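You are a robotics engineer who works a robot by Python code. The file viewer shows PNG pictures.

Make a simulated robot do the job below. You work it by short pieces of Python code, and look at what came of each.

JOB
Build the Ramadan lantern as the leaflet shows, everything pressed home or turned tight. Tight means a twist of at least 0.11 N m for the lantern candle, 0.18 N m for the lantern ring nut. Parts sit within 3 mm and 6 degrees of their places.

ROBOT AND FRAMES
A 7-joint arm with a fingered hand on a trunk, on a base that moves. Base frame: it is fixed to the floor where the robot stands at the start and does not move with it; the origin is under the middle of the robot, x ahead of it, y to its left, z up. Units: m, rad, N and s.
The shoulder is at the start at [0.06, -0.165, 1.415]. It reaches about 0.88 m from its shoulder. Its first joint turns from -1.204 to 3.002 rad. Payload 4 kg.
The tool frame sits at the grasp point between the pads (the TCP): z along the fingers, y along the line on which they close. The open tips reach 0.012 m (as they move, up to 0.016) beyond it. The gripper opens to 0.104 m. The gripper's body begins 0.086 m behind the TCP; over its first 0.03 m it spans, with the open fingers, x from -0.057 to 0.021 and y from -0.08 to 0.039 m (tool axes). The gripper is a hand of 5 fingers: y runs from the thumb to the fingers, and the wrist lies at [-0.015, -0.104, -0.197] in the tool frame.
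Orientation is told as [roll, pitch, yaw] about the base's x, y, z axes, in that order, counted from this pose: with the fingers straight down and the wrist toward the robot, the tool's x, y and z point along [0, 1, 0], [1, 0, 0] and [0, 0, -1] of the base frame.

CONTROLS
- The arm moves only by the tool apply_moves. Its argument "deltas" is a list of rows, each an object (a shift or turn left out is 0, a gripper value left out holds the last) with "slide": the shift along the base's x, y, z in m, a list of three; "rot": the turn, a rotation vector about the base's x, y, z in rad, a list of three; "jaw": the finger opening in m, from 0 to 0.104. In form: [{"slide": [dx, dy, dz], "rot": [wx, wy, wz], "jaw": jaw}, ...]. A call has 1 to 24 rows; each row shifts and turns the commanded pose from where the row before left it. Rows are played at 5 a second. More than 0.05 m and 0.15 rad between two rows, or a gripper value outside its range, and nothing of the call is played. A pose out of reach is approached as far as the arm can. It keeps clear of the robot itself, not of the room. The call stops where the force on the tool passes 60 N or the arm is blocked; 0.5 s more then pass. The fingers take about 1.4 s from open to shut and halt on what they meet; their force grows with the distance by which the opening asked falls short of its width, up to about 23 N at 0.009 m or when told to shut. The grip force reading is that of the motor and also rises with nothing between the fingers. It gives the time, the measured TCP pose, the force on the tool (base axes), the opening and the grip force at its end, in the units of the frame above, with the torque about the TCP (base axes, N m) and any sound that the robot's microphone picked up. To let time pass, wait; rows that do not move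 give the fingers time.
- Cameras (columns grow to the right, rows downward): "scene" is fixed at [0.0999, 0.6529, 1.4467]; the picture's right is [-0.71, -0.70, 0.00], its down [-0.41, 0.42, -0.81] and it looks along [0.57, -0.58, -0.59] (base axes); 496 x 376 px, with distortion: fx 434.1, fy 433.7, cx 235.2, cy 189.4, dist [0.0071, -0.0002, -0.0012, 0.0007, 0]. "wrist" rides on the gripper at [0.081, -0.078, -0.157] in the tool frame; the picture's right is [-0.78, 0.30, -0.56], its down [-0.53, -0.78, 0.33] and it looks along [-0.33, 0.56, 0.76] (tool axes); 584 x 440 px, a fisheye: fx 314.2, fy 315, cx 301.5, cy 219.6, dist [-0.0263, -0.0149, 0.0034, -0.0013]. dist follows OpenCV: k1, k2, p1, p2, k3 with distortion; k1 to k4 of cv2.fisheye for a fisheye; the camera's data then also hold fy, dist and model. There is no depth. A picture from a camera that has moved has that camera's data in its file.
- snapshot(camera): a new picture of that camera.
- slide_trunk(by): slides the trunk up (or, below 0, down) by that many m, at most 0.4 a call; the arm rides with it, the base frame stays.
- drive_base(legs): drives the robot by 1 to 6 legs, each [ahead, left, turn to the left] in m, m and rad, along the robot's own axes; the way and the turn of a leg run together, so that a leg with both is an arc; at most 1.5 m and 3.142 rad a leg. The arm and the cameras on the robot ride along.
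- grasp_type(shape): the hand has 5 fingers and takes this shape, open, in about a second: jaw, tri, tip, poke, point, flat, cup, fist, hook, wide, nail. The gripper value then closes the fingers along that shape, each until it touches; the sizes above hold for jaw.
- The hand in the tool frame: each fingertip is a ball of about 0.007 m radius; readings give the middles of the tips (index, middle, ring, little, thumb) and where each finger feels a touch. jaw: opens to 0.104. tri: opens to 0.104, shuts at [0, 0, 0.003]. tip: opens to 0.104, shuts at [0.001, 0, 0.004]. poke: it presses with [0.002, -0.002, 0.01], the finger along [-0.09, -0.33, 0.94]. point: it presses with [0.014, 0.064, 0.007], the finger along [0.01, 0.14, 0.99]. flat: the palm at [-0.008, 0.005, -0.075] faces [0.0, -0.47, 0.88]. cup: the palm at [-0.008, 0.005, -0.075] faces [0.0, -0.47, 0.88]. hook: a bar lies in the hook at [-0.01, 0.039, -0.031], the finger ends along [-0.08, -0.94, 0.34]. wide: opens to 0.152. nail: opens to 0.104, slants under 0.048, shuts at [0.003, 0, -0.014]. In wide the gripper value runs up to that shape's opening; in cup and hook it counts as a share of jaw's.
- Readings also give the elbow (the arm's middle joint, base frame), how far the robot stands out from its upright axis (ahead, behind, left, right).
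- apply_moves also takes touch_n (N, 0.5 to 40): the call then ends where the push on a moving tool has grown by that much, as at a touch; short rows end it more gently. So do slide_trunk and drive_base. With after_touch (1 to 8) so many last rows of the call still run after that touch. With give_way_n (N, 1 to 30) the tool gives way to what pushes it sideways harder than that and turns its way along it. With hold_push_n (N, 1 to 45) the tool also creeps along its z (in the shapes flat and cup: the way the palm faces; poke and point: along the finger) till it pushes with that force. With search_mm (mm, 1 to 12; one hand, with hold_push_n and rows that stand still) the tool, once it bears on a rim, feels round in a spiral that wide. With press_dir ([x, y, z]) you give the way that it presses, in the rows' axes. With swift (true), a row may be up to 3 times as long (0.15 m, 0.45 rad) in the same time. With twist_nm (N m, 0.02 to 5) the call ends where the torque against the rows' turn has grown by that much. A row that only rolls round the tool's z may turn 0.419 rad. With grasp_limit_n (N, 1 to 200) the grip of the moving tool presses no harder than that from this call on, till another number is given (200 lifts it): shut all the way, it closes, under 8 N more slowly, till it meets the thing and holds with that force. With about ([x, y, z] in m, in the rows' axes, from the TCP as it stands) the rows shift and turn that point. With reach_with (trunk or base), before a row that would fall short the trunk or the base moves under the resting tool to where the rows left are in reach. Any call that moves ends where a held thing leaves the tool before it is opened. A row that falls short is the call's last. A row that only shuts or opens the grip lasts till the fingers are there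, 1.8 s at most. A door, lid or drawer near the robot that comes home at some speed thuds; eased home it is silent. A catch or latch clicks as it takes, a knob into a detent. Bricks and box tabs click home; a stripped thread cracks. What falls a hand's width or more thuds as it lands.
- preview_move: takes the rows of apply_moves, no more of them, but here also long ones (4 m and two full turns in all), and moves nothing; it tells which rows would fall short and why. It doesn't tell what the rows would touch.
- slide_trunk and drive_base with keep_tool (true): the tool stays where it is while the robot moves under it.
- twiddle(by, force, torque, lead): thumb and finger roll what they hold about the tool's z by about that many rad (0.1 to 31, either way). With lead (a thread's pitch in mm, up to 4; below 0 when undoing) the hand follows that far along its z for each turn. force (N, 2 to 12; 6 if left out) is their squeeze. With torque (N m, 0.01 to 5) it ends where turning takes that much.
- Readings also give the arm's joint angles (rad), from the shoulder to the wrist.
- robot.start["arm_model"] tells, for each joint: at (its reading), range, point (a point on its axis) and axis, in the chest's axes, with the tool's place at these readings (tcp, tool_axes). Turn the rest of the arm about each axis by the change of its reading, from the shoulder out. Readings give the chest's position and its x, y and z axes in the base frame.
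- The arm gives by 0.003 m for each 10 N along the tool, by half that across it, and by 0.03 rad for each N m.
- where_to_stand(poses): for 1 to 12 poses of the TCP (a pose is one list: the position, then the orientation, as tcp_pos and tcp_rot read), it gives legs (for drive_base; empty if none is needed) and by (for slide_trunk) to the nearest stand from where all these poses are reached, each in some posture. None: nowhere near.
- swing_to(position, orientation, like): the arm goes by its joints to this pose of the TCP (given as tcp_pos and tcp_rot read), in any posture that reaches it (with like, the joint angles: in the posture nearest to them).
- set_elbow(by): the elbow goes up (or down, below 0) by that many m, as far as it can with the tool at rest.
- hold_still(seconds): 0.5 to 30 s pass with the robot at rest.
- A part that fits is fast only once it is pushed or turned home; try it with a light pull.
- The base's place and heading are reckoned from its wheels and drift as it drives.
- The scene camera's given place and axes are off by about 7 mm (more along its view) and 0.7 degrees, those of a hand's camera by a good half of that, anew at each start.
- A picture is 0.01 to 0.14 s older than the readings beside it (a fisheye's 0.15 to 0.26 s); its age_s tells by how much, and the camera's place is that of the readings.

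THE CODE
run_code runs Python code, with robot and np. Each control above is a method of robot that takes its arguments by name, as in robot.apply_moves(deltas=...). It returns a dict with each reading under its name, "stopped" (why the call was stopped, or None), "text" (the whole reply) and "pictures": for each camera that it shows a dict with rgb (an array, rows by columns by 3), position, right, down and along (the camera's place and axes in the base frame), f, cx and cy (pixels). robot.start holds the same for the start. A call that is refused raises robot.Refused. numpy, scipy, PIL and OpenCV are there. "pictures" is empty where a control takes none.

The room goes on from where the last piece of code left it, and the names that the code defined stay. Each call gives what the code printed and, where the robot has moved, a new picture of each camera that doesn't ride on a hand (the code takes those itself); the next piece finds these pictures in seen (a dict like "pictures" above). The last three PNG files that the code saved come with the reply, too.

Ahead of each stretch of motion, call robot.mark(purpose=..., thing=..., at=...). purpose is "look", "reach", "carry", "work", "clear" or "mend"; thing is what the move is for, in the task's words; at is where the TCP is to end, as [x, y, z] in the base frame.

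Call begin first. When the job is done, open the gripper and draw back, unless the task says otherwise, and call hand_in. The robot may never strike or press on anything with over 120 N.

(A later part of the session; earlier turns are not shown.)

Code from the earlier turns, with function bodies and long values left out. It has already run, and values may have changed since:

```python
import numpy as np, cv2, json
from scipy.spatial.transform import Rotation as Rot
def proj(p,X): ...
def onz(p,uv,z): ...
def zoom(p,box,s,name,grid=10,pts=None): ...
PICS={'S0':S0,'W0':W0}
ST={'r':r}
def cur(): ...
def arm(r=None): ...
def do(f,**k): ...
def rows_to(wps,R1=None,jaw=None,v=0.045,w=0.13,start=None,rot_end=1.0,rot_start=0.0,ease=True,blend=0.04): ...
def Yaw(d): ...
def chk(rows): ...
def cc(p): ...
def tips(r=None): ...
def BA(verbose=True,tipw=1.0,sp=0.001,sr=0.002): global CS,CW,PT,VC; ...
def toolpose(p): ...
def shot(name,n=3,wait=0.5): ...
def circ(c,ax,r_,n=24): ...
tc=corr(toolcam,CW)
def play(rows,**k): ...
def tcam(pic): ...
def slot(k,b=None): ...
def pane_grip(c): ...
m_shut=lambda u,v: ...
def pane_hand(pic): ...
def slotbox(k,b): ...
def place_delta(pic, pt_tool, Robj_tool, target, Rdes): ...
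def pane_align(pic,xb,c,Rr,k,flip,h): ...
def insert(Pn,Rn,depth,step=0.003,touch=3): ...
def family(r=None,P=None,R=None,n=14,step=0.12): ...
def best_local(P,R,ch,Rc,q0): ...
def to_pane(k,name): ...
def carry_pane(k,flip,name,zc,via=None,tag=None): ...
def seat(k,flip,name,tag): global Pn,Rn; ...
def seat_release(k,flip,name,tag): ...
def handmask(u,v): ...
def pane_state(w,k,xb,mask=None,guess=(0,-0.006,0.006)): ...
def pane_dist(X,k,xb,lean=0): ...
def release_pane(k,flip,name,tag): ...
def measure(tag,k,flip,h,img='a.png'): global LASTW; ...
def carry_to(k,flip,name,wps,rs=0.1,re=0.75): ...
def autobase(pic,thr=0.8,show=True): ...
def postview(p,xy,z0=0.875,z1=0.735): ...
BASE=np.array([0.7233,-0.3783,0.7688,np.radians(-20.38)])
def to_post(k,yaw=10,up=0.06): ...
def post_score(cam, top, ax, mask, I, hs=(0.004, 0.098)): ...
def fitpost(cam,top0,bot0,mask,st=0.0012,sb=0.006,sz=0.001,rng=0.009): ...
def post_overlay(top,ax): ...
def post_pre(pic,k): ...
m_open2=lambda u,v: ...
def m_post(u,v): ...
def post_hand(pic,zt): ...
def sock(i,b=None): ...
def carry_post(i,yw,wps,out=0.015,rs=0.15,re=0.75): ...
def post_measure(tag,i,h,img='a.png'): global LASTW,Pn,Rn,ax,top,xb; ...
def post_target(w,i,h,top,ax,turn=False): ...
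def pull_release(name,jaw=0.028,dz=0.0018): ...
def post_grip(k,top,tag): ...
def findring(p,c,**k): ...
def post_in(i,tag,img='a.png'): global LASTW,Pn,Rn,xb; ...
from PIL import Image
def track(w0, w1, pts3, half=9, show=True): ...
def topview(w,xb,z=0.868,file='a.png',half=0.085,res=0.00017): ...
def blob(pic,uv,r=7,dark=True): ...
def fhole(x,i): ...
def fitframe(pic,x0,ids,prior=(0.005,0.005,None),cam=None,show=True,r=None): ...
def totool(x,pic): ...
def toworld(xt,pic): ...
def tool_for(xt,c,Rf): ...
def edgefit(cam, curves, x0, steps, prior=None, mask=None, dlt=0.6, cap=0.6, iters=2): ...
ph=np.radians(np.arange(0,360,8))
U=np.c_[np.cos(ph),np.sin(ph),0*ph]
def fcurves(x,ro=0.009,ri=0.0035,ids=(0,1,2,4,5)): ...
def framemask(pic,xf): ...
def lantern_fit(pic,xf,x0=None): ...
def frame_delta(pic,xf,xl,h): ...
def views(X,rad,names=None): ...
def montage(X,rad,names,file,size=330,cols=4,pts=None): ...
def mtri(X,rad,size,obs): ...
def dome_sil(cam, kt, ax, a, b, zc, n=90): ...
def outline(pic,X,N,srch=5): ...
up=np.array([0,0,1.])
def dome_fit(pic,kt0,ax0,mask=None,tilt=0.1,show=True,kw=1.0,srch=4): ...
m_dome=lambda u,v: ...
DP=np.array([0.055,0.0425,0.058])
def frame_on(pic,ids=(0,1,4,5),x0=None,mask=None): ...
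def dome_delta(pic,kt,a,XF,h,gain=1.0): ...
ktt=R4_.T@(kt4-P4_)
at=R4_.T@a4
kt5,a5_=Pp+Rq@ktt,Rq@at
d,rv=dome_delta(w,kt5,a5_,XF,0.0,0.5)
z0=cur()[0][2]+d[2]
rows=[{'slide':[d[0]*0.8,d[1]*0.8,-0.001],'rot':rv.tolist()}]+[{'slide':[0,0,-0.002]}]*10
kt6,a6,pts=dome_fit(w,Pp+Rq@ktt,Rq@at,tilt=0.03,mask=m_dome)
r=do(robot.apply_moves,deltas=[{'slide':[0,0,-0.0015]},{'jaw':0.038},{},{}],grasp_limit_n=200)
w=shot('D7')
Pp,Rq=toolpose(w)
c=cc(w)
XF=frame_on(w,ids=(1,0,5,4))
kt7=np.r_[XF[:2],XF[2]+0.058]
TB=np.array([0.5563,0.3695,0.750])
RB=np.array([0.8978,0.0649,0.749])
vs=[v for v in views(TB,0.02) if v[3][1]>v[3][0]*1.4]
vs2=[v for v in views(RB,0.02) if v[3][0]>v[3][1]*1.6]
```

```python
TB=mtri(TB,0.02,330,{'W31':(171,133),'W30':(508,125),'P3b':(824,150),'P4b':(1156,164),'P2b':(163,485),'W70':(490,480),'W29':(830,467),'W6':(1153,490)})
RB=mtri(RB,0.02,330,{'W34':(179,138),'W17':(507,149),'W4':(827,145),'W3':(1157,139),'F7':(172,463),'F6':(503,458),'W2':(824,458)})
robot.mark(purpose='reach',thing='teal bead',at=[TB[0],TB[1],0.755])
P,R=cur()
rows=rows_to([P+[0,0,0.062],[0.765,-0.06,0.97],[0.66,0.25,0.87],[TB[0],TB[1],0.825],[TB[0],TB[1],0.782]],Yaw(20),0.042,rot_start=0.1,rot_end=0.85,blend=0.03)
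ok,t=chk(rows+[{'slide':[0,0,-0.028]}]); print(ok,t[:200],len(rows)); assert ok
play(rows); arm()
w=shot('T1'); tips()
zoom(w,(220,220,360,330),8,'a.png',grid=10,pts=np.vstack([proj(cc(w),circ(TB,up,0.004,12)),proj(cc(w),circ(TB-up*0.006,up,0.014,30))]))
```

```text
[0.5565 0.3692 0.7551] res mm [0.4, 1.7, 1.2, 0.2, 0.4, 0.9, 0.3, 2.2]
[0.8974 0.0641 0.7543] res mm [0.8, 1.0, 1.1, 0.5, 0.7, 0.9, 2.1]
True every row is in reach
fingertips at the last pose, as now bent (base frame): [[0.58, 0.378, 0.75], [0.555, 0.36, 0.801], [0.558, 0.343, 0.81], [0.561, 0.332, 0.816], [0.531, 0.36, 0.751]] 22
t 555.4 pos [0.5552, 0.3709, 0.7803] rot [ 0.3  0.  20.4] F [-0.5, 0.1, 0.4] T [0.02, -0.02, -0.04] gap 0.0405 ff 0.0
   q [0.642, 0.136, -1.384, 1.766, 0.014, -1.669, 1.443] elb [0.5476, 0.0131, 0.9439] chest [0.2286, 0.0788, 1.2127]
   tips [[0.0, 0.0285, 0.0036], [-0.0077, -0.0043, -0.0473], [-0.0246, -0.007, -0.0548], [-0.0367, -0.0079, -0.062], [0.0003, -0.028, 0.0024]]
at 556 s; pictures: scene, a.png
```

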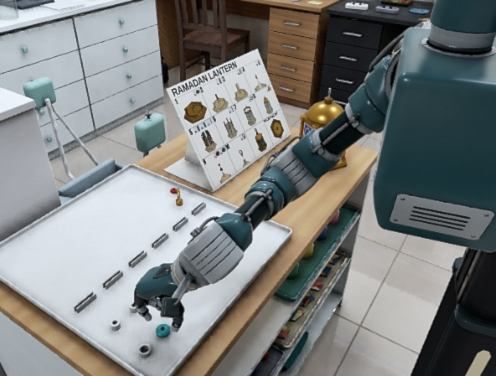

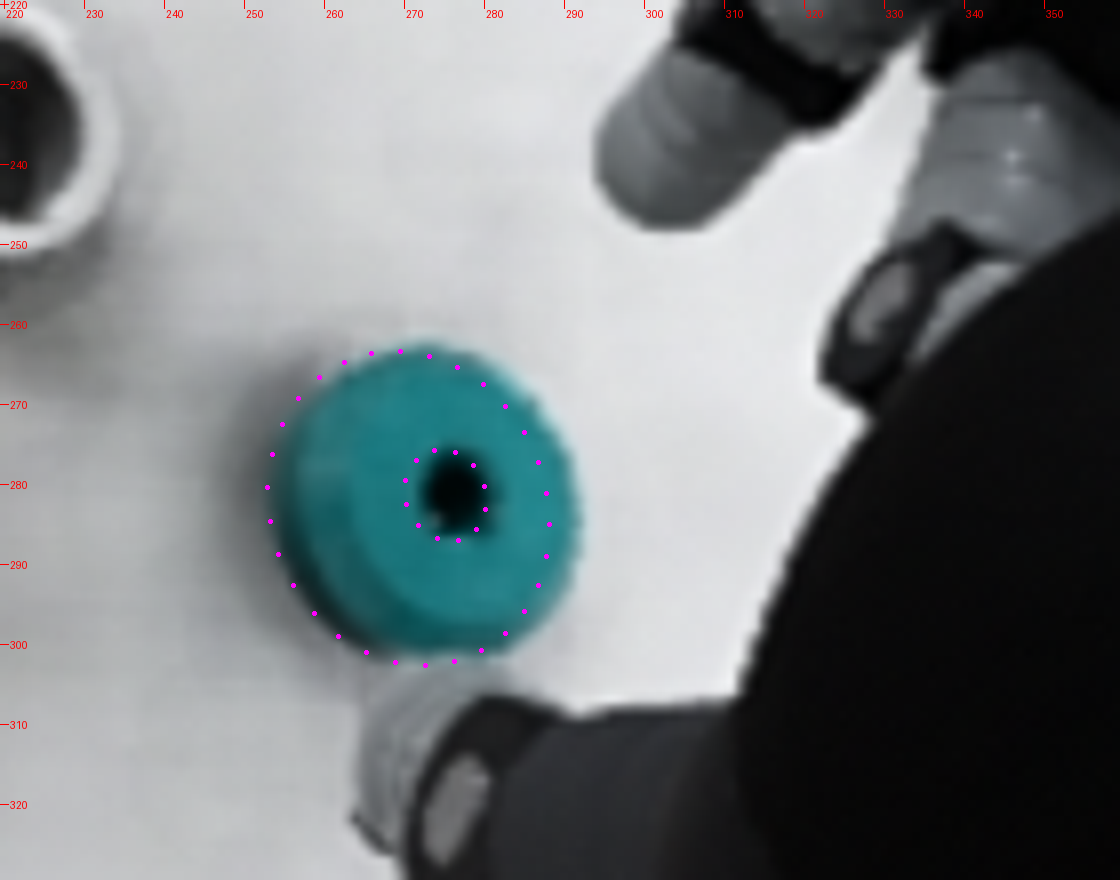

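```python
w=PICS['T1']; c=cc(w); uv=blob(w,[276.6,281.2],r=9); X=onz(c,uv,0.7553); Pp,Rq=toolpose(w); t=Rq.T@(X-Pp); print(uv,X,t)
P,R=cur(); d=R@np.array([t[0]-0.0003,t[1],t[2]+0.001]); print(d)
rows=[{'slide':(d*[0.6,0.6,0.3]).tolist(),'jaw':0.038},{'slide':(d*[0.4,0.4,0.3]).tolist()},{'slide':(d*[0,0,0.25]).tolist()}]+[{'slide':[0,0,-0.0015]}]*6
r=do(robot.apply_moves,deltas=rows,touch_n=1.5); tips()
w=shot('T2'); c=cc(w); Pp,Rq=toolpose(w); uv=blob(w,proj(c,X),r=10); X2=onz(c,uv,0.7553); t=Rq.T@(X2-Pp); print(uv,X2,t,ST['r']['mean force'])
zoom(w,(240,220,360,330),9,'a.png',grid=10,pts=np.vstack([proj(c,circ(X2,up,0.004,12)),proj(c,circ(X2,up,0.011,30)),proj(c,circ(X2-up*0.005,up,0.014,30))]))
```

```text
[276.6678 281.2465] [0.5573 0.3686 0.7553] [-0.002  -0.0003  0.0248]
[ 0.0005 -0.0023 -0.0258]
t 558.0 pos [0.557, 0.3682, 0.7567] rot [ 0.1  0.1 20.4] F [1.4, 0.1, 0.7] T [0.02, -0.01, -0.02] gap 0.0389 ff 0.0
   > touch: [[0.0034, 0.0287, 0.0123], -, -, -, -]
   > stopped in row 7: the force on the tool changed by as much as was asked; the commanded pose now lies on the row's line, as far along as the tool got
   tips [[-0.0006, 0.0267, 0.0036], [-0.0093, -0.0039, -0.0474], [-0.0246, -0.007, -0.0548], [-0.0367, -0.0079, -0.062], [-0.0003, -0.0265, 0.0033]]
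[291.1767 273.236 ] [0.5558 0.3688 0.7553] [ 0.0006 -0.0007  0.0021] [0.3, -0.22, 0.95]
at 558 s; pictures: scene, a.png
```

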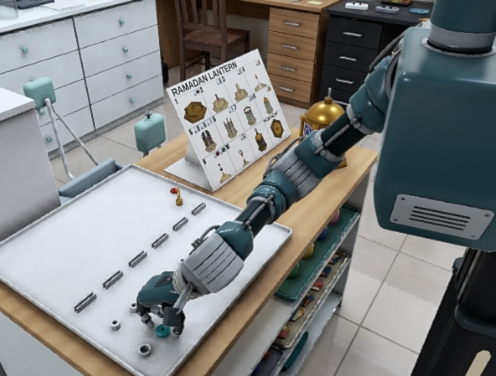

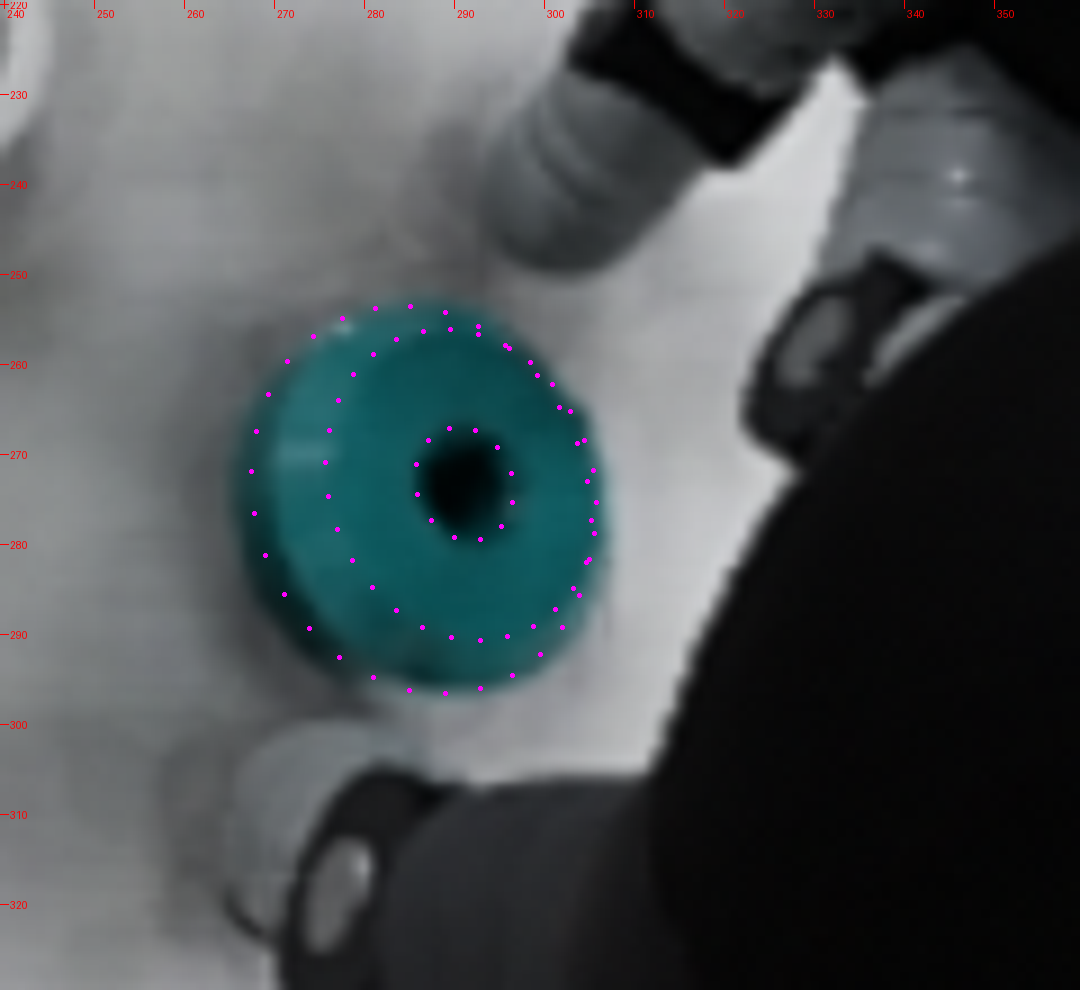

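```python
r=do(robot.apply_moves,deltas=[{'slide':[0,0,-0.0004],'jaw':0.030},{'jaw':0.012},{},{},{}],grasp_limit_n=5); tips()
w=shot('T3',wait=0); uv=blob(w,[291,273],r=10); print(uv)
robot.mark(purpose='carry',thing='teal bead',at=[BASE[0],BASE[1],0.951])
r=do(robot.apply_moves,deltas=[{'slide':[0,0,0.003]},{'slide':[0,0,0.005]}]); tips()
w=shot('T4'); uv=blob(w,uv,r=10); print(uv); tips()
a=zoom(PICS['T3'],(250,235,330,320),7,'a.png'); b=zoom(w,(250,235,330,320),7,'a.png')
Image.fromarray(np.hstack([np.array(a),np.array(b)])).save('a.png')
```

```text
t 560.8 pos [0.5563, 0.3676, 0.7575] rot [ 0.1  0.1 20.4] F [0.0, 0.5, 0.7] T [0.01, -0.03, -0.01] gap 0.0256 ff 4.5
   > mean force: [0.01, 0.08, 0.45]
   > touch: [[0.0004, 0.0137, 0.0043], -, -, -, [0.0002, -0.013, 0.0024]]
   tips [[-0.0002, 0.0185, 0.0039], [-0.0082, -0.0028, -0.0571], [-0.0246, -0.0052, -0.0629], [-0.0363, -0.0059, -0.0698], [0.0011, -0.0191, 0.0016]]
[292.435  272.2499]
t 561.6 pos [0.5574, 0.3667, 0.7648] rot [ 0.1  0.1 20.4] F [-1.0, 0.6, 0.1] T [-0.01, 0.02, -0.02] gap 0.0262 ff 5.1
   > touch: [[0.001, 0.0132, 0.0028], -, -, -, [0.0001, -0.0138, 0.0035]]
   tips [[0.0005, 0.0184, 0.0025], [-0.0082, -0.0028, -0.0571], [-0.0246, -0.0052, -0.0629], [-0.0363, -0.0059, -0.0698], [-0.0011, -0.0194, 0.0029]]
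[293.0635 272.5575]
   tips [[0.0005, 0.0184, 0.0025], [-0.0082, -0.0028, -0.0571], [-0.0246, -0.0052, -0.0629], [-0.0363, -0.0059, -0.0698], [-0.0011, -0.0194, 0.0029]]
at 562 s; pictures: scene, a.png
```

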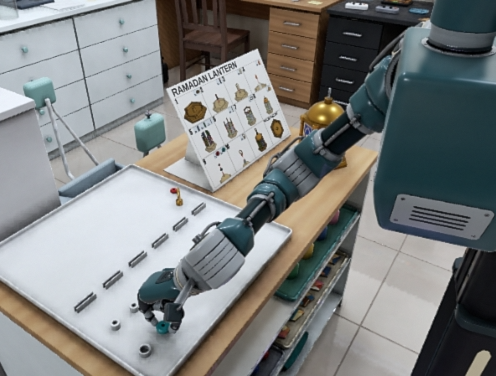

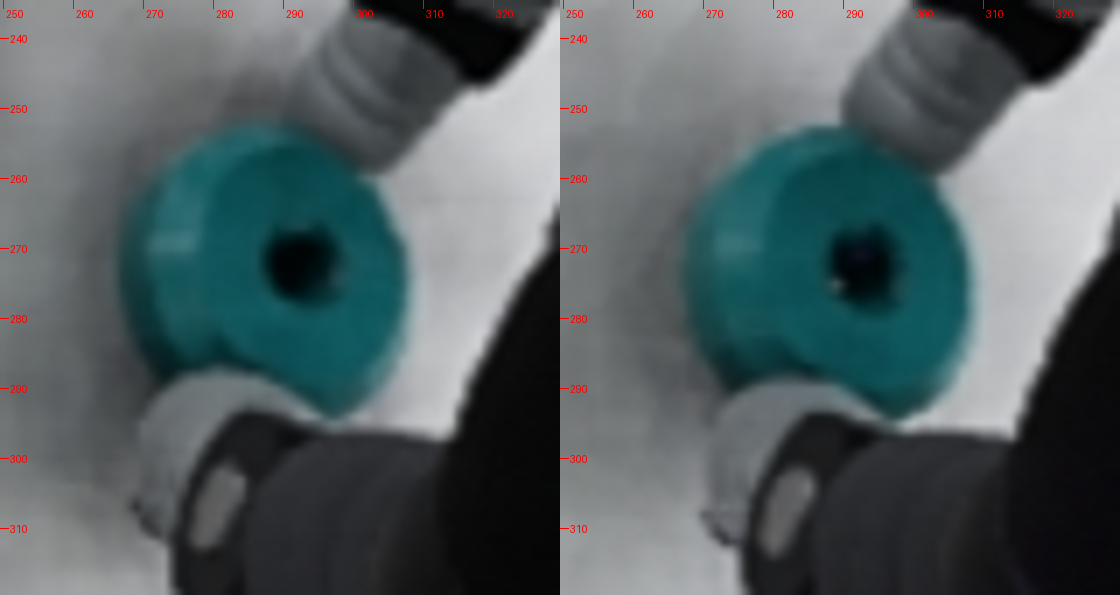

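```python
bt=np.array([0.0,-0.0005,0.0013]); P,R=cur(); Re=Yaw(-20)
Pe=np.r_[BASE[:2],0.969+0.011+0.014]-Re@bt
rows=rows_to([P+[0,0,0.04],[0.68,0.22,0.89],[0.765,-0.06,0.99],Pe+[0.005,0.03,0.015],Pe],Re,None,rot_start=0.1,rot_end=0.85,blend=0.03,v=0.04)
ok,t=chk(rows+[{'slide':[0,0,-0.045]}]); print(ok,t[:200],len(rows)); assert ok
play(rows); arm()
w=shot('T5'); tips(); c=cc(w)
XF=frame_on(w,ids=(1,0,5,4)); kt=XF[:3]+[0,0,0.058]
uv=blob(w,[293,272.5],r=10); print(uv)
zoom(w,(230,235,330,320),11,'a.png',grid=10,pts=np.vstack([proj(c,circ(kt,up,0.0107,24)),proj(c,circ(kt+up*0.027,up,0.003,10)),proj(c,circ(kt,up,0.003,10))]))
```

```text
True every row is in reach
fingertips at the last pose, as now bent (base frame): [[0.74, -0.385, 0.948], [0.717, -0.385, 1.008], [0.709, -0.4, 1.014], [0.705, -0.41, 1.02], [0.705, -0.373, 0.948]] 23
t 567.8 pos [0.7235, -0.3788, 0.9977] rot [  0.3   0.  -20.3] F [0.6, 0.4, 0.0] T [-0.02, 0.04, -0.02] gap 0.0253 ff 5.1
   > touch: [[0.0002, 0.0129, 0.0043], -, -, -, [0.0004, -0.0128, 0.0015]]
   q [0.517, 2.286, -1.272, 1.939, 1.335, -0.316, 0.99] elb [0.3692, -0.3342, 1.3996] chest [0.2268, 0.0749, 1.2146]
   tips [[-0.0003, 0.0178, 0.0034], [-0.0082, -0.0028, -0.0571], [-0.0246, -0.0052, -0.0629], [-0.0363, -0.0059, -0.0698], [0.0001, -0.0192, 0.0014]]
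frame [ 0.7232 -0.3783  0.8795] [  0.05  -0.03 -20.19] 0.673
[292.0611 273.1791]
at 568 s; pictures: scene, a.png
```

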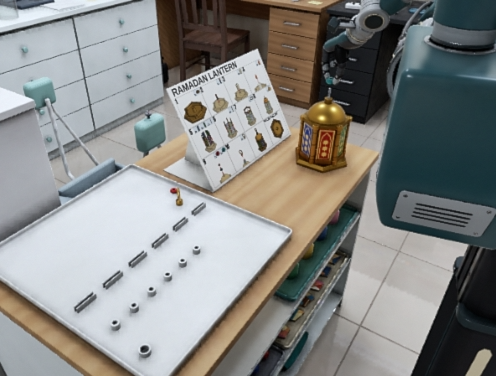

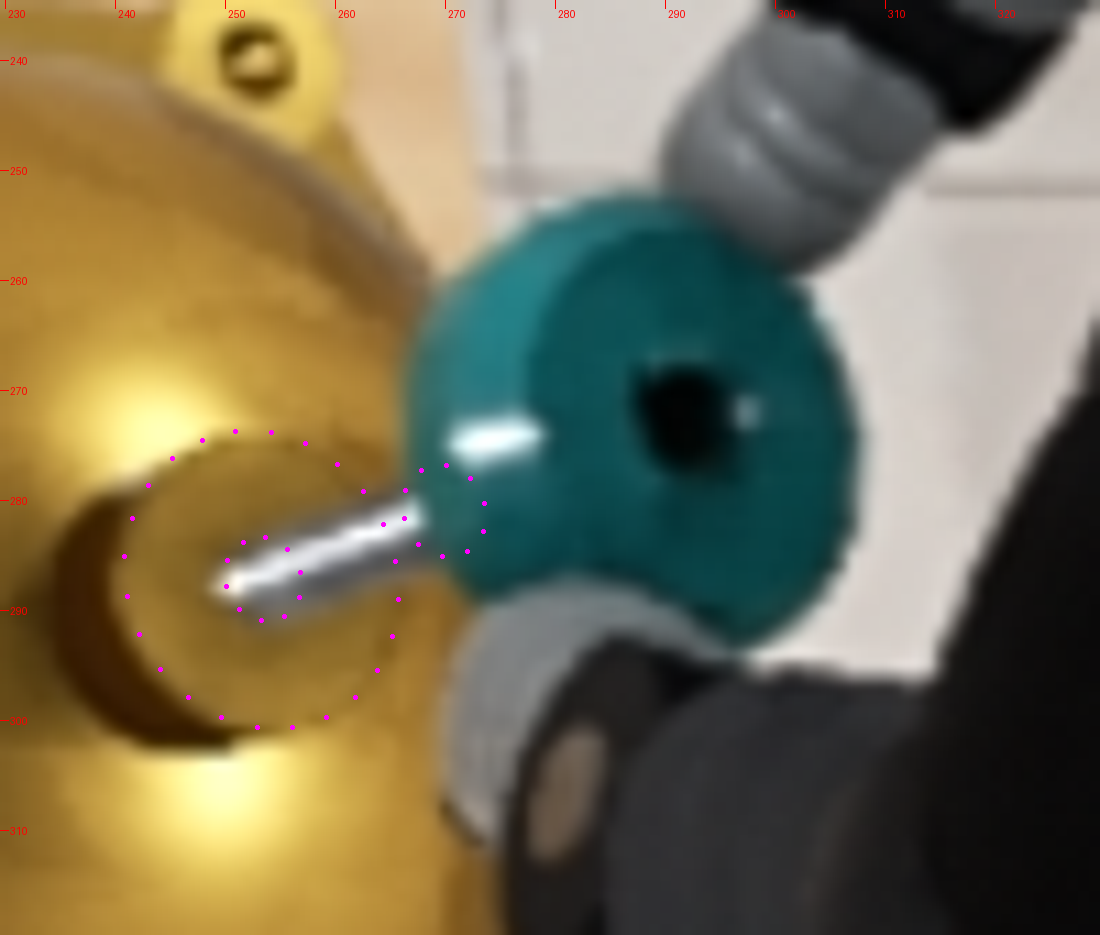

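```python
def beadcurves(x,rt,rh,re,he):
    a=np.array([x[3],x[4],1.]); a/=np.linalg.norm(a); f1=np.cross([0,1,0],a); f1/=np.linalg.norm(f1); f2=np.cross(a,f1); N=np.outer(np.cos(ph),f1)+np.outer(np.sin(ph),f2)
    return np.vstack([x[:3]+N*rt,x[:3]+N*rh,x[:3]+a*he+N*re]),np.vstack([N]*3)
m_b=lambda u,v:((v>287)&(u<297))|((v<261)&(u>291))
for nm in ('T3','T4','T5'):
    cam=tcam(PICS[nm]); x0=np.array([0,-0.0005,0.0013,0,0,0.0115,0.0037,0.014,0.0055])
    x,s_=edgefit(cam,lambda x:beadcurves(x[:5],*x[5:]),x0,[4e-4]*3+[0.03]*2+[3e-4]*4,prior=np.array([0.003,0.0005,0.002,0.15,0.15,0.002,0.001,0.001,0.002]),mask=m_b,iters=3)
    print(nm,x,'%.3f'%s_)
BT=x; w=PICS['T5']; c=cc(w); Pp,Rq=toolpose(w)
xk,s_=edgefit(c,lambda x:(np.r_[x,XF[2]+0.057]+U*0.0107,U),XF[:2].copy(),[5e-4]*2); print('knob',xk,'frame',XF[:2])
a=np.array([BT[3],BT[4],1.]); hb=Pp+Rq@(BT[:3]+a*0.011); print('hole bottom - rod top',hb-np.r_[xk,XF[2]+0.087],'axis',Rq@a)
zoom(w,(230,235,330,320),11,'a.png',grid=10,pts=np.vstack([proj(tc,beadcurves(BT[:5],*BT[5:])[0][::2]),proj(c,circ(np.r_[xk,XF[2]+0.057],up,0.0107,24))]))
```

```text
T3 [ 0.0005 -0.0004  0.0003 -0.0886  0.0267  0.0105  0.0029  0.0142  0.0075] 0.571
T4 [-0.0001 -0.0004  0.0007 -0.054   0.0366  0.0106  0.003   0.0143  0.0068] 0.570
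T5 [ 0.0004 -0.0004  0.0007 -0.0356 -0.0205  0.0108  0.0027  0.0145  0.0067] 0.598
knob [ 0.7225 -0.3776] frame [ 0.7232 -0.3783]
hole bottom - rod top [-0.0002 -0.0002  0.0183] axis [-0.0302 -0.0243 -1.0001]
at 568 s; pictures: a.png
```

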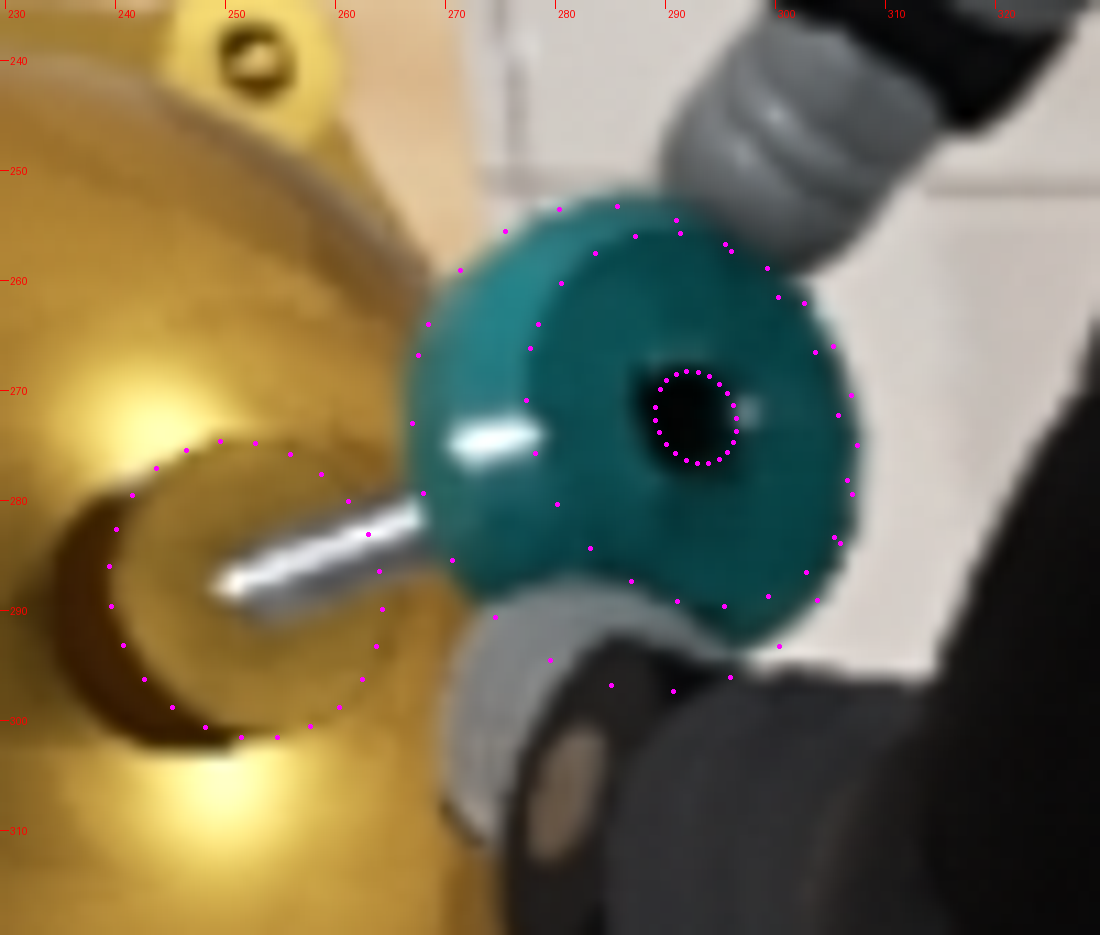

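```python
def rod_off(w,hole_t,ids=(1,0,5,4),knob=True):
    c=cc(w); Pp,Rq=toolpose(w); XF=frame_on(w,ids=ids); xk=XF[:2]
    if knob:
        xk,s_=edgefit(c,lambda x:(np.r_[x,XF[2]+0.057]+U*0.0107,U),XF[:2].copy(),[5e-4]*2); print('knob - frame',xk-XF[:2])
    tip=np.r_[(xk+XF[:2])/2,XF[2]+0.087]; e=Pp+Rq@hole_t-tip; print('hole bottom - rod top',e); return e,tip
HT=np.array([0.0002,-0.0004,0.012])
r=do(robot.apply_moves,deltas=[{'slide':[0.0004,0,-0.007]},{'slide':[0,0,-0.007]}])
w=shot('T6'); e,tip=rod_off(w,HT); c=cc(w)
zoom(w,(230,235,330,320),11,'a.png',grid=10,pts=np.vstack([proj(c,circ(tip-up*0.03,up,0.0107,24)),proj(c,circ(tip-up*0.03,up,0.003,10))]))
```

```text
t 569.2 pos [0.7223, -0.3779, 0.9839] rot [  0.3   0.  -20.3] F [-0.1, -0.7, 1.9] T [0.05, 0.01, -0.01] gap 0.0253 ff 5.0
   > touch: [[-0.0001, 0.0133, 0.0036], -, -, -, [0.0009, -0.0138, 0.0015]]
frame [ 0.7224 -0.3781  0.88  ] [  0.04  -0.03 -20.16] 0.678
knob - frame [-0.0003  0.0001]
hole bottom - rod top [0.0001 0.0005 0.0035]
at 570 s; pictures: scene, a.png
```

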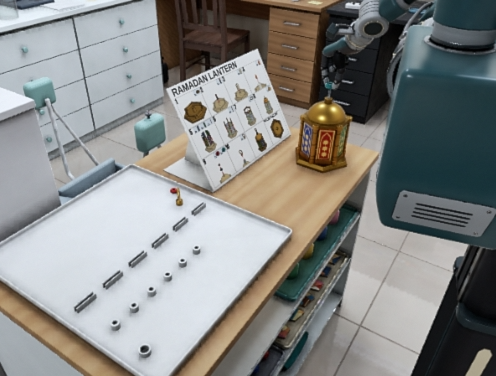

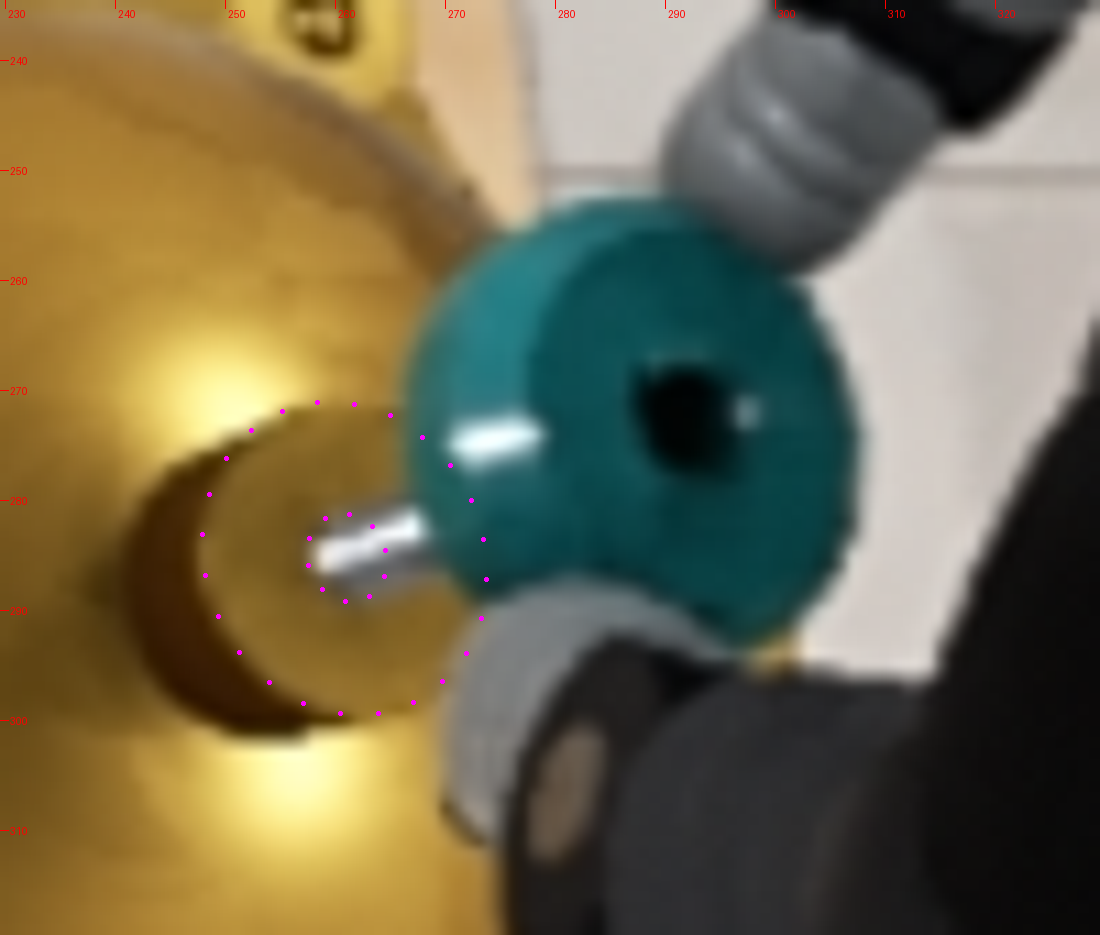

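```python
print(ST['r']['mean force'])
z0=cur()[0][2]-e[2]
rows=[{'slide':[0,-0.0004,-0.002]},{'slide':[0,0,-0.002]},{'slide':[0,0,-0.003]},{'slide':[0,0,-0.003]}]+[{'slide':[0,0,-0.004]}]*5+[{'slide':[0,0,-0.002]}]*4
r=do(robot.apply_moves,deltas=rows,touch_n=2.5); print('depth',z0-r['tcp_pos'][2])
w=shot('T7'); print(ST['r']['mean force']); e,tip=rod_off(w,HT,knob=False); c=cc(w)
zoom(w,(240,235,340,320),10,'a.png',grid=10)
```

```text
[-0.15, -0.31, -0.08]
t 572.6 pos [0.7219, -0.3792, 0.9507] rot [  0.3   0.  -20.3] F [-1.3, -0.3, 0.5] T [0.02, -0.01, 0.0] gap 0.0255 ff 5.4
   > touch: [[0.0004, 0.0131, 0.004], -, -, -, [0.0004, -0.0131, 0.0019]]
   > stopped in row 12: the force on the tool changed by as much as was asked; the commanded pose now lies on the row's line, as far along as the tool got
depth 0.029889257139327108
[-0.2, 0.3, 0.13]
frame [ 0.7226 -0.3789  0.8805] [  0.03  -0.04 -20.16] 0.676
hole bottom - rod top [-0.0004 -0.0007 -0.029 ]
at 573 s; pictures: scene, a.png
```

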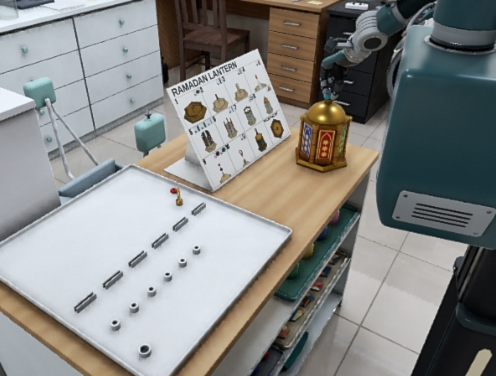

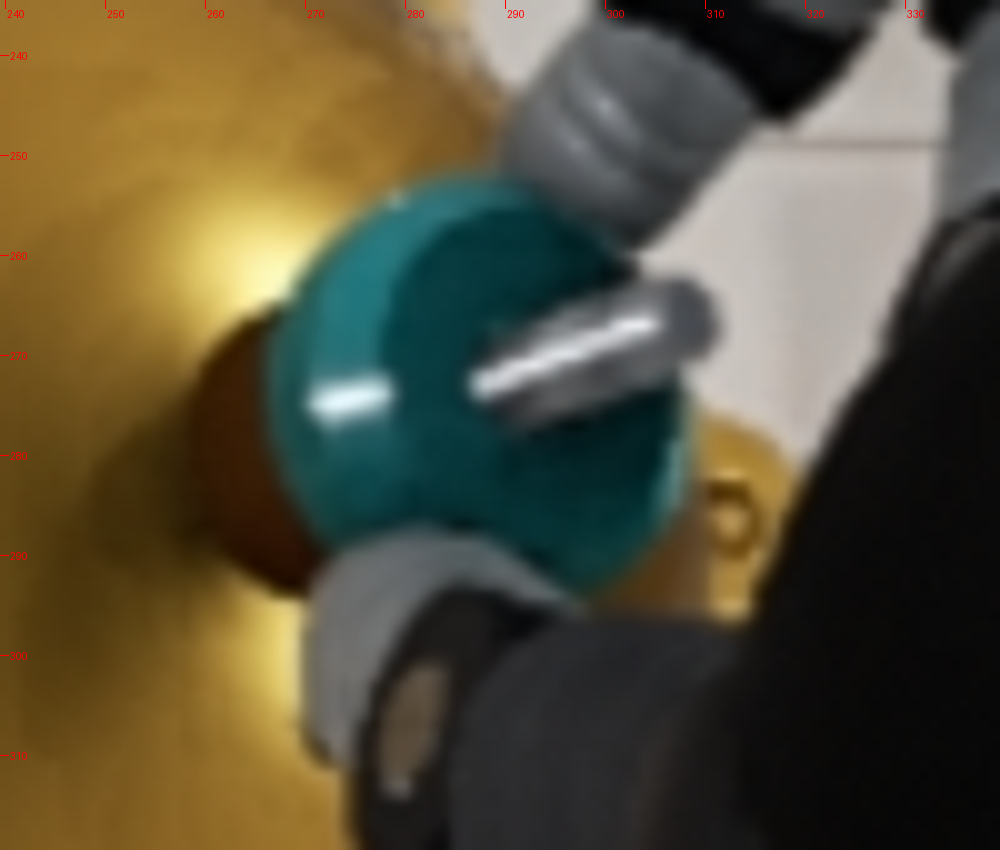

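```python
robot.mark(purpose='clear',thing='teal bead',at=(cur()[0]+[0,0,0.05]).tolist())
r=do(robot.apply_moves,deltas=[{'jaw':0.04},{}],grasp_limit_n=200)
w=shot('T8',wait=0); zoom(w,(240,235,340,320),8,'a.png',grid=10)
print({k:np.round(v,4) for k,v in PT.items()} if isinstance(PT,dict) else PT)
LX=np.array([0.89,-0.005,0.87])
vs=views(LX,0.1); print([(float(v[0]),v[1]) for v in vs])
montage(LX,0.17,['S0','W1','W2','W3','W4','F6'],'b.png',size=480,cols=3,pts=np.array([[0.82,-0.016,0.745]])+np.linspace(0,1,12)[:,None]*np.array([[0.15,0.016,0.255]]))
```

```text
t 574.9 pos [0.722, -0.3793, 0.9507] rot [  0.3   0.  -20.3] F [0.8, -0.4, 0.3] T [0.02, -0.02, -0.02] gap 0.0409 ff 0.1
   > mean force: [-0.08, -0.08, 0.09]
{'batt': array([0.545 , 0.4187, 0.7945]), 'ctr': array([ 0.729 , -0.3754,  0.7765]), 'f1': array([0.6414, 1.6372, 0.0003]), 'f2': array([0.7394, 1.1266, 0.0001]), 'f4': array([ 1.1511,  1.7317, -0.0004]), 'f5': array([ 0.3235,  0.5209, -0.    ]), 'f6': array([ 0.2289,  1.0306, -0.0001]), 'flame': array([0.5522, 0.2113, 0.774 ]), 'leafBL': array([ 0.8219, -0.0137,  0.7425]), 'leafTL': array([0.9692, 0.005 , 1.0046]), 'p1L': array([0.7163, 0.4571, 0.8571]), 'p1R': array([0.7245, 0.4136, 0.8577]), 'p1a': array([0.7177, 0.436 , 0.8171]), 'p1b': array([0.7179, 0.4358, 0.7964]), 'p1c': array([0.7176, 0.4357, 0.777 ]), 'p2L': array([0.73  , 0.3846, 0.857 ]), 'p2R': array([0.7386, 0.3418, 0.8563]), 'p2a': array([0.7316, 0.363 , 0.8162]), 'p2b': array([0.7318, 0.3629, 0.7957]), 'p2c': array([0.7318, 0.3631, 0.7756]), 'p3L': array([0.743 , 0.3114, 0.8575]), 'p3R': array([0.7515, 0.2689, 0.8566]), 'p3a': array([0.7448, 0.29  , 0.816 ]), 'p3b': array([0.7451, 0.29  , 0.7954]), 'p3c': array([0.7453, 0.2901, 0.7752]), 'p4L': array([0.7565, 0.2388, 0.8572]), 'p4R': array([0.765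 , 0.1958, 0.8569]), 'p4a': array([0.7579, 0.217 , 0.8166]), 'p4b': array([0.7587, 0.2171, 0.7953]), 'p4c': array([0.759 , 0.2175, 0.7748]), 'p5L': array([0.771 , 0.1667, 0.8552]), 'p5R': array([0.7779, 0.1226, 0.8578]), 'p5a': array([0.7713, 0.1441, 0.8171]), 'p5b': array([0.7716, 0.1442, 0.7963]), 'p5c': array([0.7714, 0.1444, 0.7768]), 'p6L': array([0.7843, 0.0938, 0.856 ]), 'p6a': array([0.7849, 0.0716, 0.8165]), 'p6b': array([0.7849, 0.0717, 0.7962]), 'p6c': array([0.7852, 0.0719, 0.7762]), 'r0': array([0.8233, 0.3681, 0.7555]), 'r1': array([0.8893, 0.3678, 0.7553]), 'r2': array([0.9218, 0.3102, 0.7556]), 'r3': array([0.8881, 0.2531, 0.7558]), 'r4': array([0.823 , 0.254 , 0.7546]), 'r5': array([0.7895, 0.3111, 0.7556]), 'red': array([0.8978, 0.0649, 0.7537]), 'rodbase': array([1.0034, 0.1675, 0.8084]), 'rodtop': array([0.9989, 0.1654, 0.8395]), 's0': array([ 0.7921, -0.3972,  0.7662]), 's1': array([ 0.7422, -0.4425,  0.7642]), 's2': array([ 0.6785, -0.4196,  0.7661]), 's3': array([ 0.6658, -0.3535,  0.7675]), 's4': array([ 0.7159, -0.3101,  0.7671]), 's5': array([ 0.7789, -0.3319,  0.767 ]), 't1': array([0.6307, 0.4243, 0.8691]), 't2': array([0.6394, 0.3748, 0.8696]), 't3': array([0.6487, 0.326 , 0.8696]), 't4': array([0.6579, 0.277 , 0.8697]), 't5': array([0.6684, 0.2281, 0.8661]), 't6': array([0.676 , 0.1785, 0.8691]), 'tc': array([0.4217, 0.4761, 0.7426]), 'teal': array([0.5563, 0.3695, 0.7551]), 'wick': array([0.7942, 0.4501, 0.799 ])}
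[(0.288, 'W34'), (0.324, 'W17'), (0.337, 'W43'), (0.36, 'W3'), (0.369, 'W4'), (0.397, 'W47'), (0.416, 'W63'), (0.416, 'W64'), (0.429, 'W5'), (0.431, 'W62'), (0.455, 'W70'), (0.456, 'W53'), (0.465, 'W69'), (0.474, 'W54'), (0.474, 'W55b'), (0.475, 'W55c'), (0.479, 'W55a'), (0.494, 'P4b'), (0.505, 'P4a'), (0.508, 'W31'), (0.509, 'W30'), (0.512, 'W2'), (0.514, 'W29'), (0.524, 'W56'), (0.533, 'P3b'), (0.542, 'P3a'), (0.567, 'W40'), (0.568, 'W39'), (0.569, 'W41'), (0.57, 'W42'), (0.572, 'W36'), (0.572, 'W37'), (0.572, 'W38'), (0.578, 'P2b'), (0.584, 'W35'), (0.586, 'P2a'), (0.587, 'W59'), (0.609, 'T1'), (0.62, 'P1b'), (0.631, 'P1a'), (0.638, 'W7'), (0.638, 'W7b'), (0.638, 'W7c'), (0.646, 'W6'), (0.842, 'W1'), (0.871, 'W0'), (1.179, 'S0')]
at 575 s; pictures: scene, a.png, b.png
```

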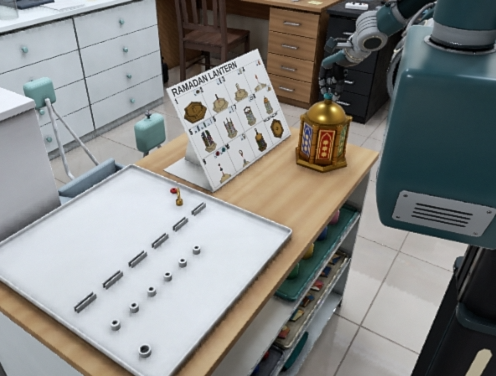

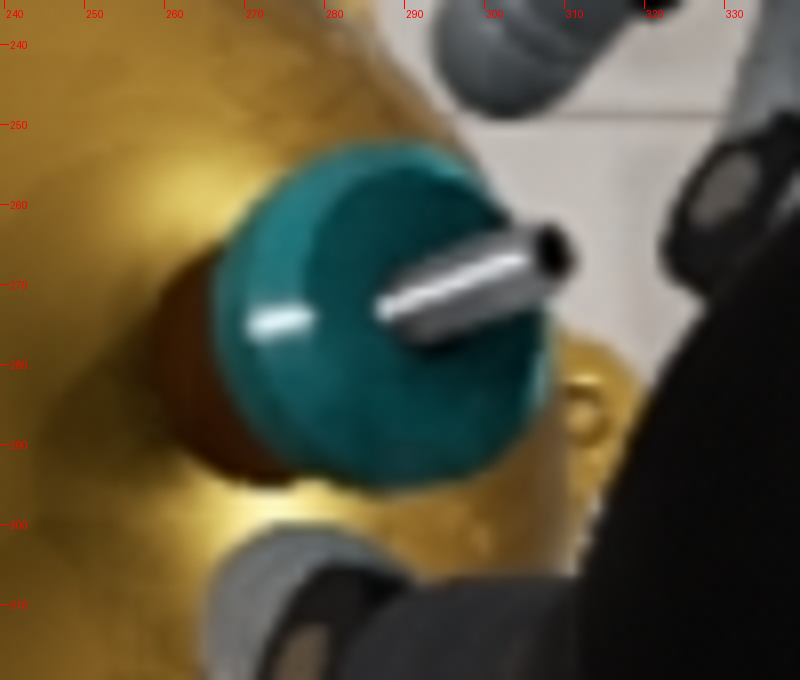

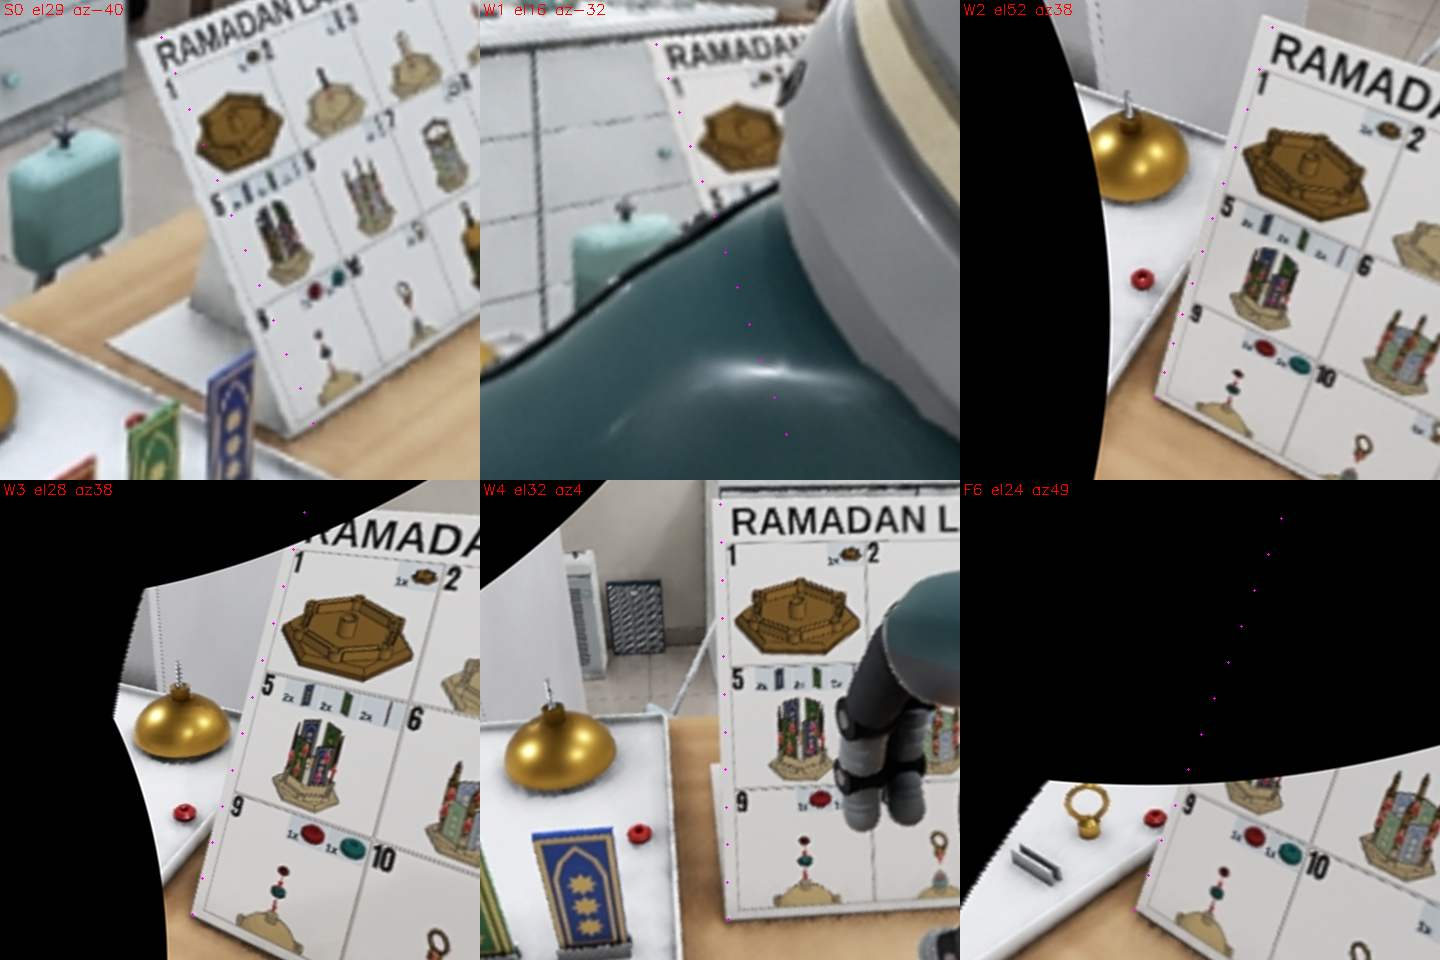

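```python
NX=np.array([0.852,0.098,0.77])
vs=views(NX,0.03); 
montage(NX,0.04,['F6','F7','W17','W34','W43','W2','P1c','D1'],'a.png',size=380,cols=4)
```

```text
at 575 s; pictures: a.png
```

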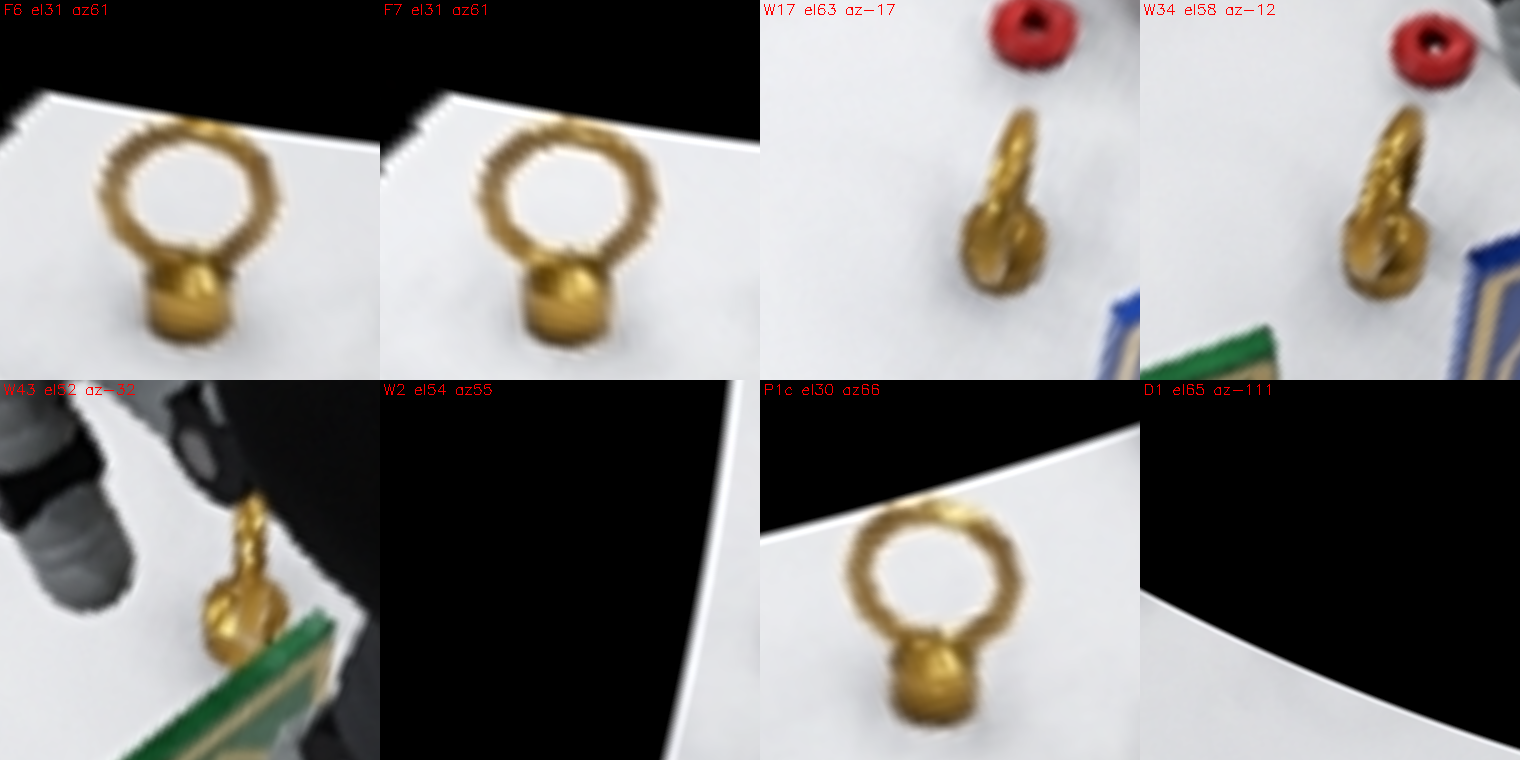

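```python
NRC=mtri(NX,0.04,380,{'F6':(190,196),'F7':(568,195),'P1c':(935,574),'W17':(1008,194),'W34':(1392,192),'W43':(249,575)})
NBC=mtri(NX,0.04,380,{'F6':(189,303),'F7':(567,303),'P1c':(934,682),'W17':(1004,248),'W34':(1384,250),'W43':(246,620)})
def YR(yaw,roll): return Rot.from_euler('z',yaw,degrees=True).as_matrix()@Rot.from_euler('x',roll,degrees=True).as_matrix()@Yaw(0)
robot.mark(purpose='reach',thing='red bead',at=[RB[0],RB[1],0.756])
P,R=cur(); Rg=YR(15,-12); Ph=RB-Rg@np.array([0,0,0.028]); print(Ph,Rg[:,2])
rows=rows_to([P+[0,0,0.05],[0.77,-0.12,0.98],[0.83,0.075,0.90],[Ph[0]-0.005,Ph[1]+0.012,0.835],Ph],Rg,0.034,rot_start=0.12,rot_end=0.7,blend=0.03)
ok,t=chk(rows+[{'slide':(Rg[:,2]*0.028).tolist()}]); print(ok,t[:200],len(rows)); assert ok
# clearance of the hand's box and wrist to the leaflet along the way
BL,TL=PT['leafBL'],PT['leafTL']; ex_=np.array([0.04,-0.384,0]); ex_/=np.linalg.norm(ex_); ey_=(TL-BL); ey_-=ex_*(ex_@ey_); Lh=np.linalg.norm(ey_); ey_/=Lh; en_=np.cross(ex_,ey_)
def dleaf(X):
    q=X-BL; a=np.clip(q@ex_,0,0.39); b=np.clip(q@ey_,0,Lh); return np.linalg.norm(q-np.outer(a,ex_)-np.outer(b,ey_),axis=1).min()
HB=np.array([[x,y,z] for x in np.linspace(-0.058,0.024,5) for y in np.linspace(-0.08,0.045,7) for z in (-0.13,-0.1,-0.07,-0.045)]+[[0,0.03,0.012],[0,-0.03,0.012]])
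def sweep(rows):
    P,R=cur(); out=[]
    for rw in rows:
        P=P+rw.get('slide',[0,0,0]); R=Rot.from_rotvec(rw.get('rot',[0,0,0])).as_matrix()@R
        out.append((round(dleaf(P+HB@R.T),3),round(dleaf((P+R@[-0.015,-0.104,-0.197])[None]),3)))
    return out
print(sweep(rows+[{'slide':(Rg[:,2]*0.028).tolist()}]))
```

```text
[0.8449 0.0879 0.7754] res mm [1.5, 1.1, 0.9, 0.3, 1.6, 3.8]
[0.8453 0.0873 0.7503] res mm [0.6, 0.3, 1.5, 0.9, 0.9, 1.1]
[0.8959 0.0697 0.7817] [ 0.0538 -0.2008 -0.9781]
True every row is in reach
fingertips at the last pose, as now bent (base frame): [[0.925, 0.071, 0.751], [0.894, 0.065, 0.803], [0.895, 0.05, 0.814], [0.896, 0.041, 0.824], [0.873, 0.057, 0.751]] 16
[(np.float64(0.204), np.float64(0.417)), (np.float64(0.21), np.float64(0.423)), (np.float64(0.197), np.float64(0.412)), (np.float64(0.184), np.float64(0.4)), (np.float64(0.171), np.float64(0.389)), (np.float64(0.158), np.float64(0.377)), (np.float64(0.145), np.float64(0.365)), (np.float64(0.127), np.float64(0.347)), (np.float64(0.105), np.float64(0.326)), (np.float64(0.083), np.float64(0.304)), (np.float64(0.072), np.float64(0.286)), (np.float64(0.062), np.float64(0.272)), (np.float64(0.05), np.float64(0.242)), (np.float64(0.042), np.float64(0.204)), (np.float64(0.031), np.float64(0.174)), (np.float64(0.023), np.float64(0.161)), (np.float64(0.015), np.float64(0.146))]
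at 575 s; pictures: scene
```

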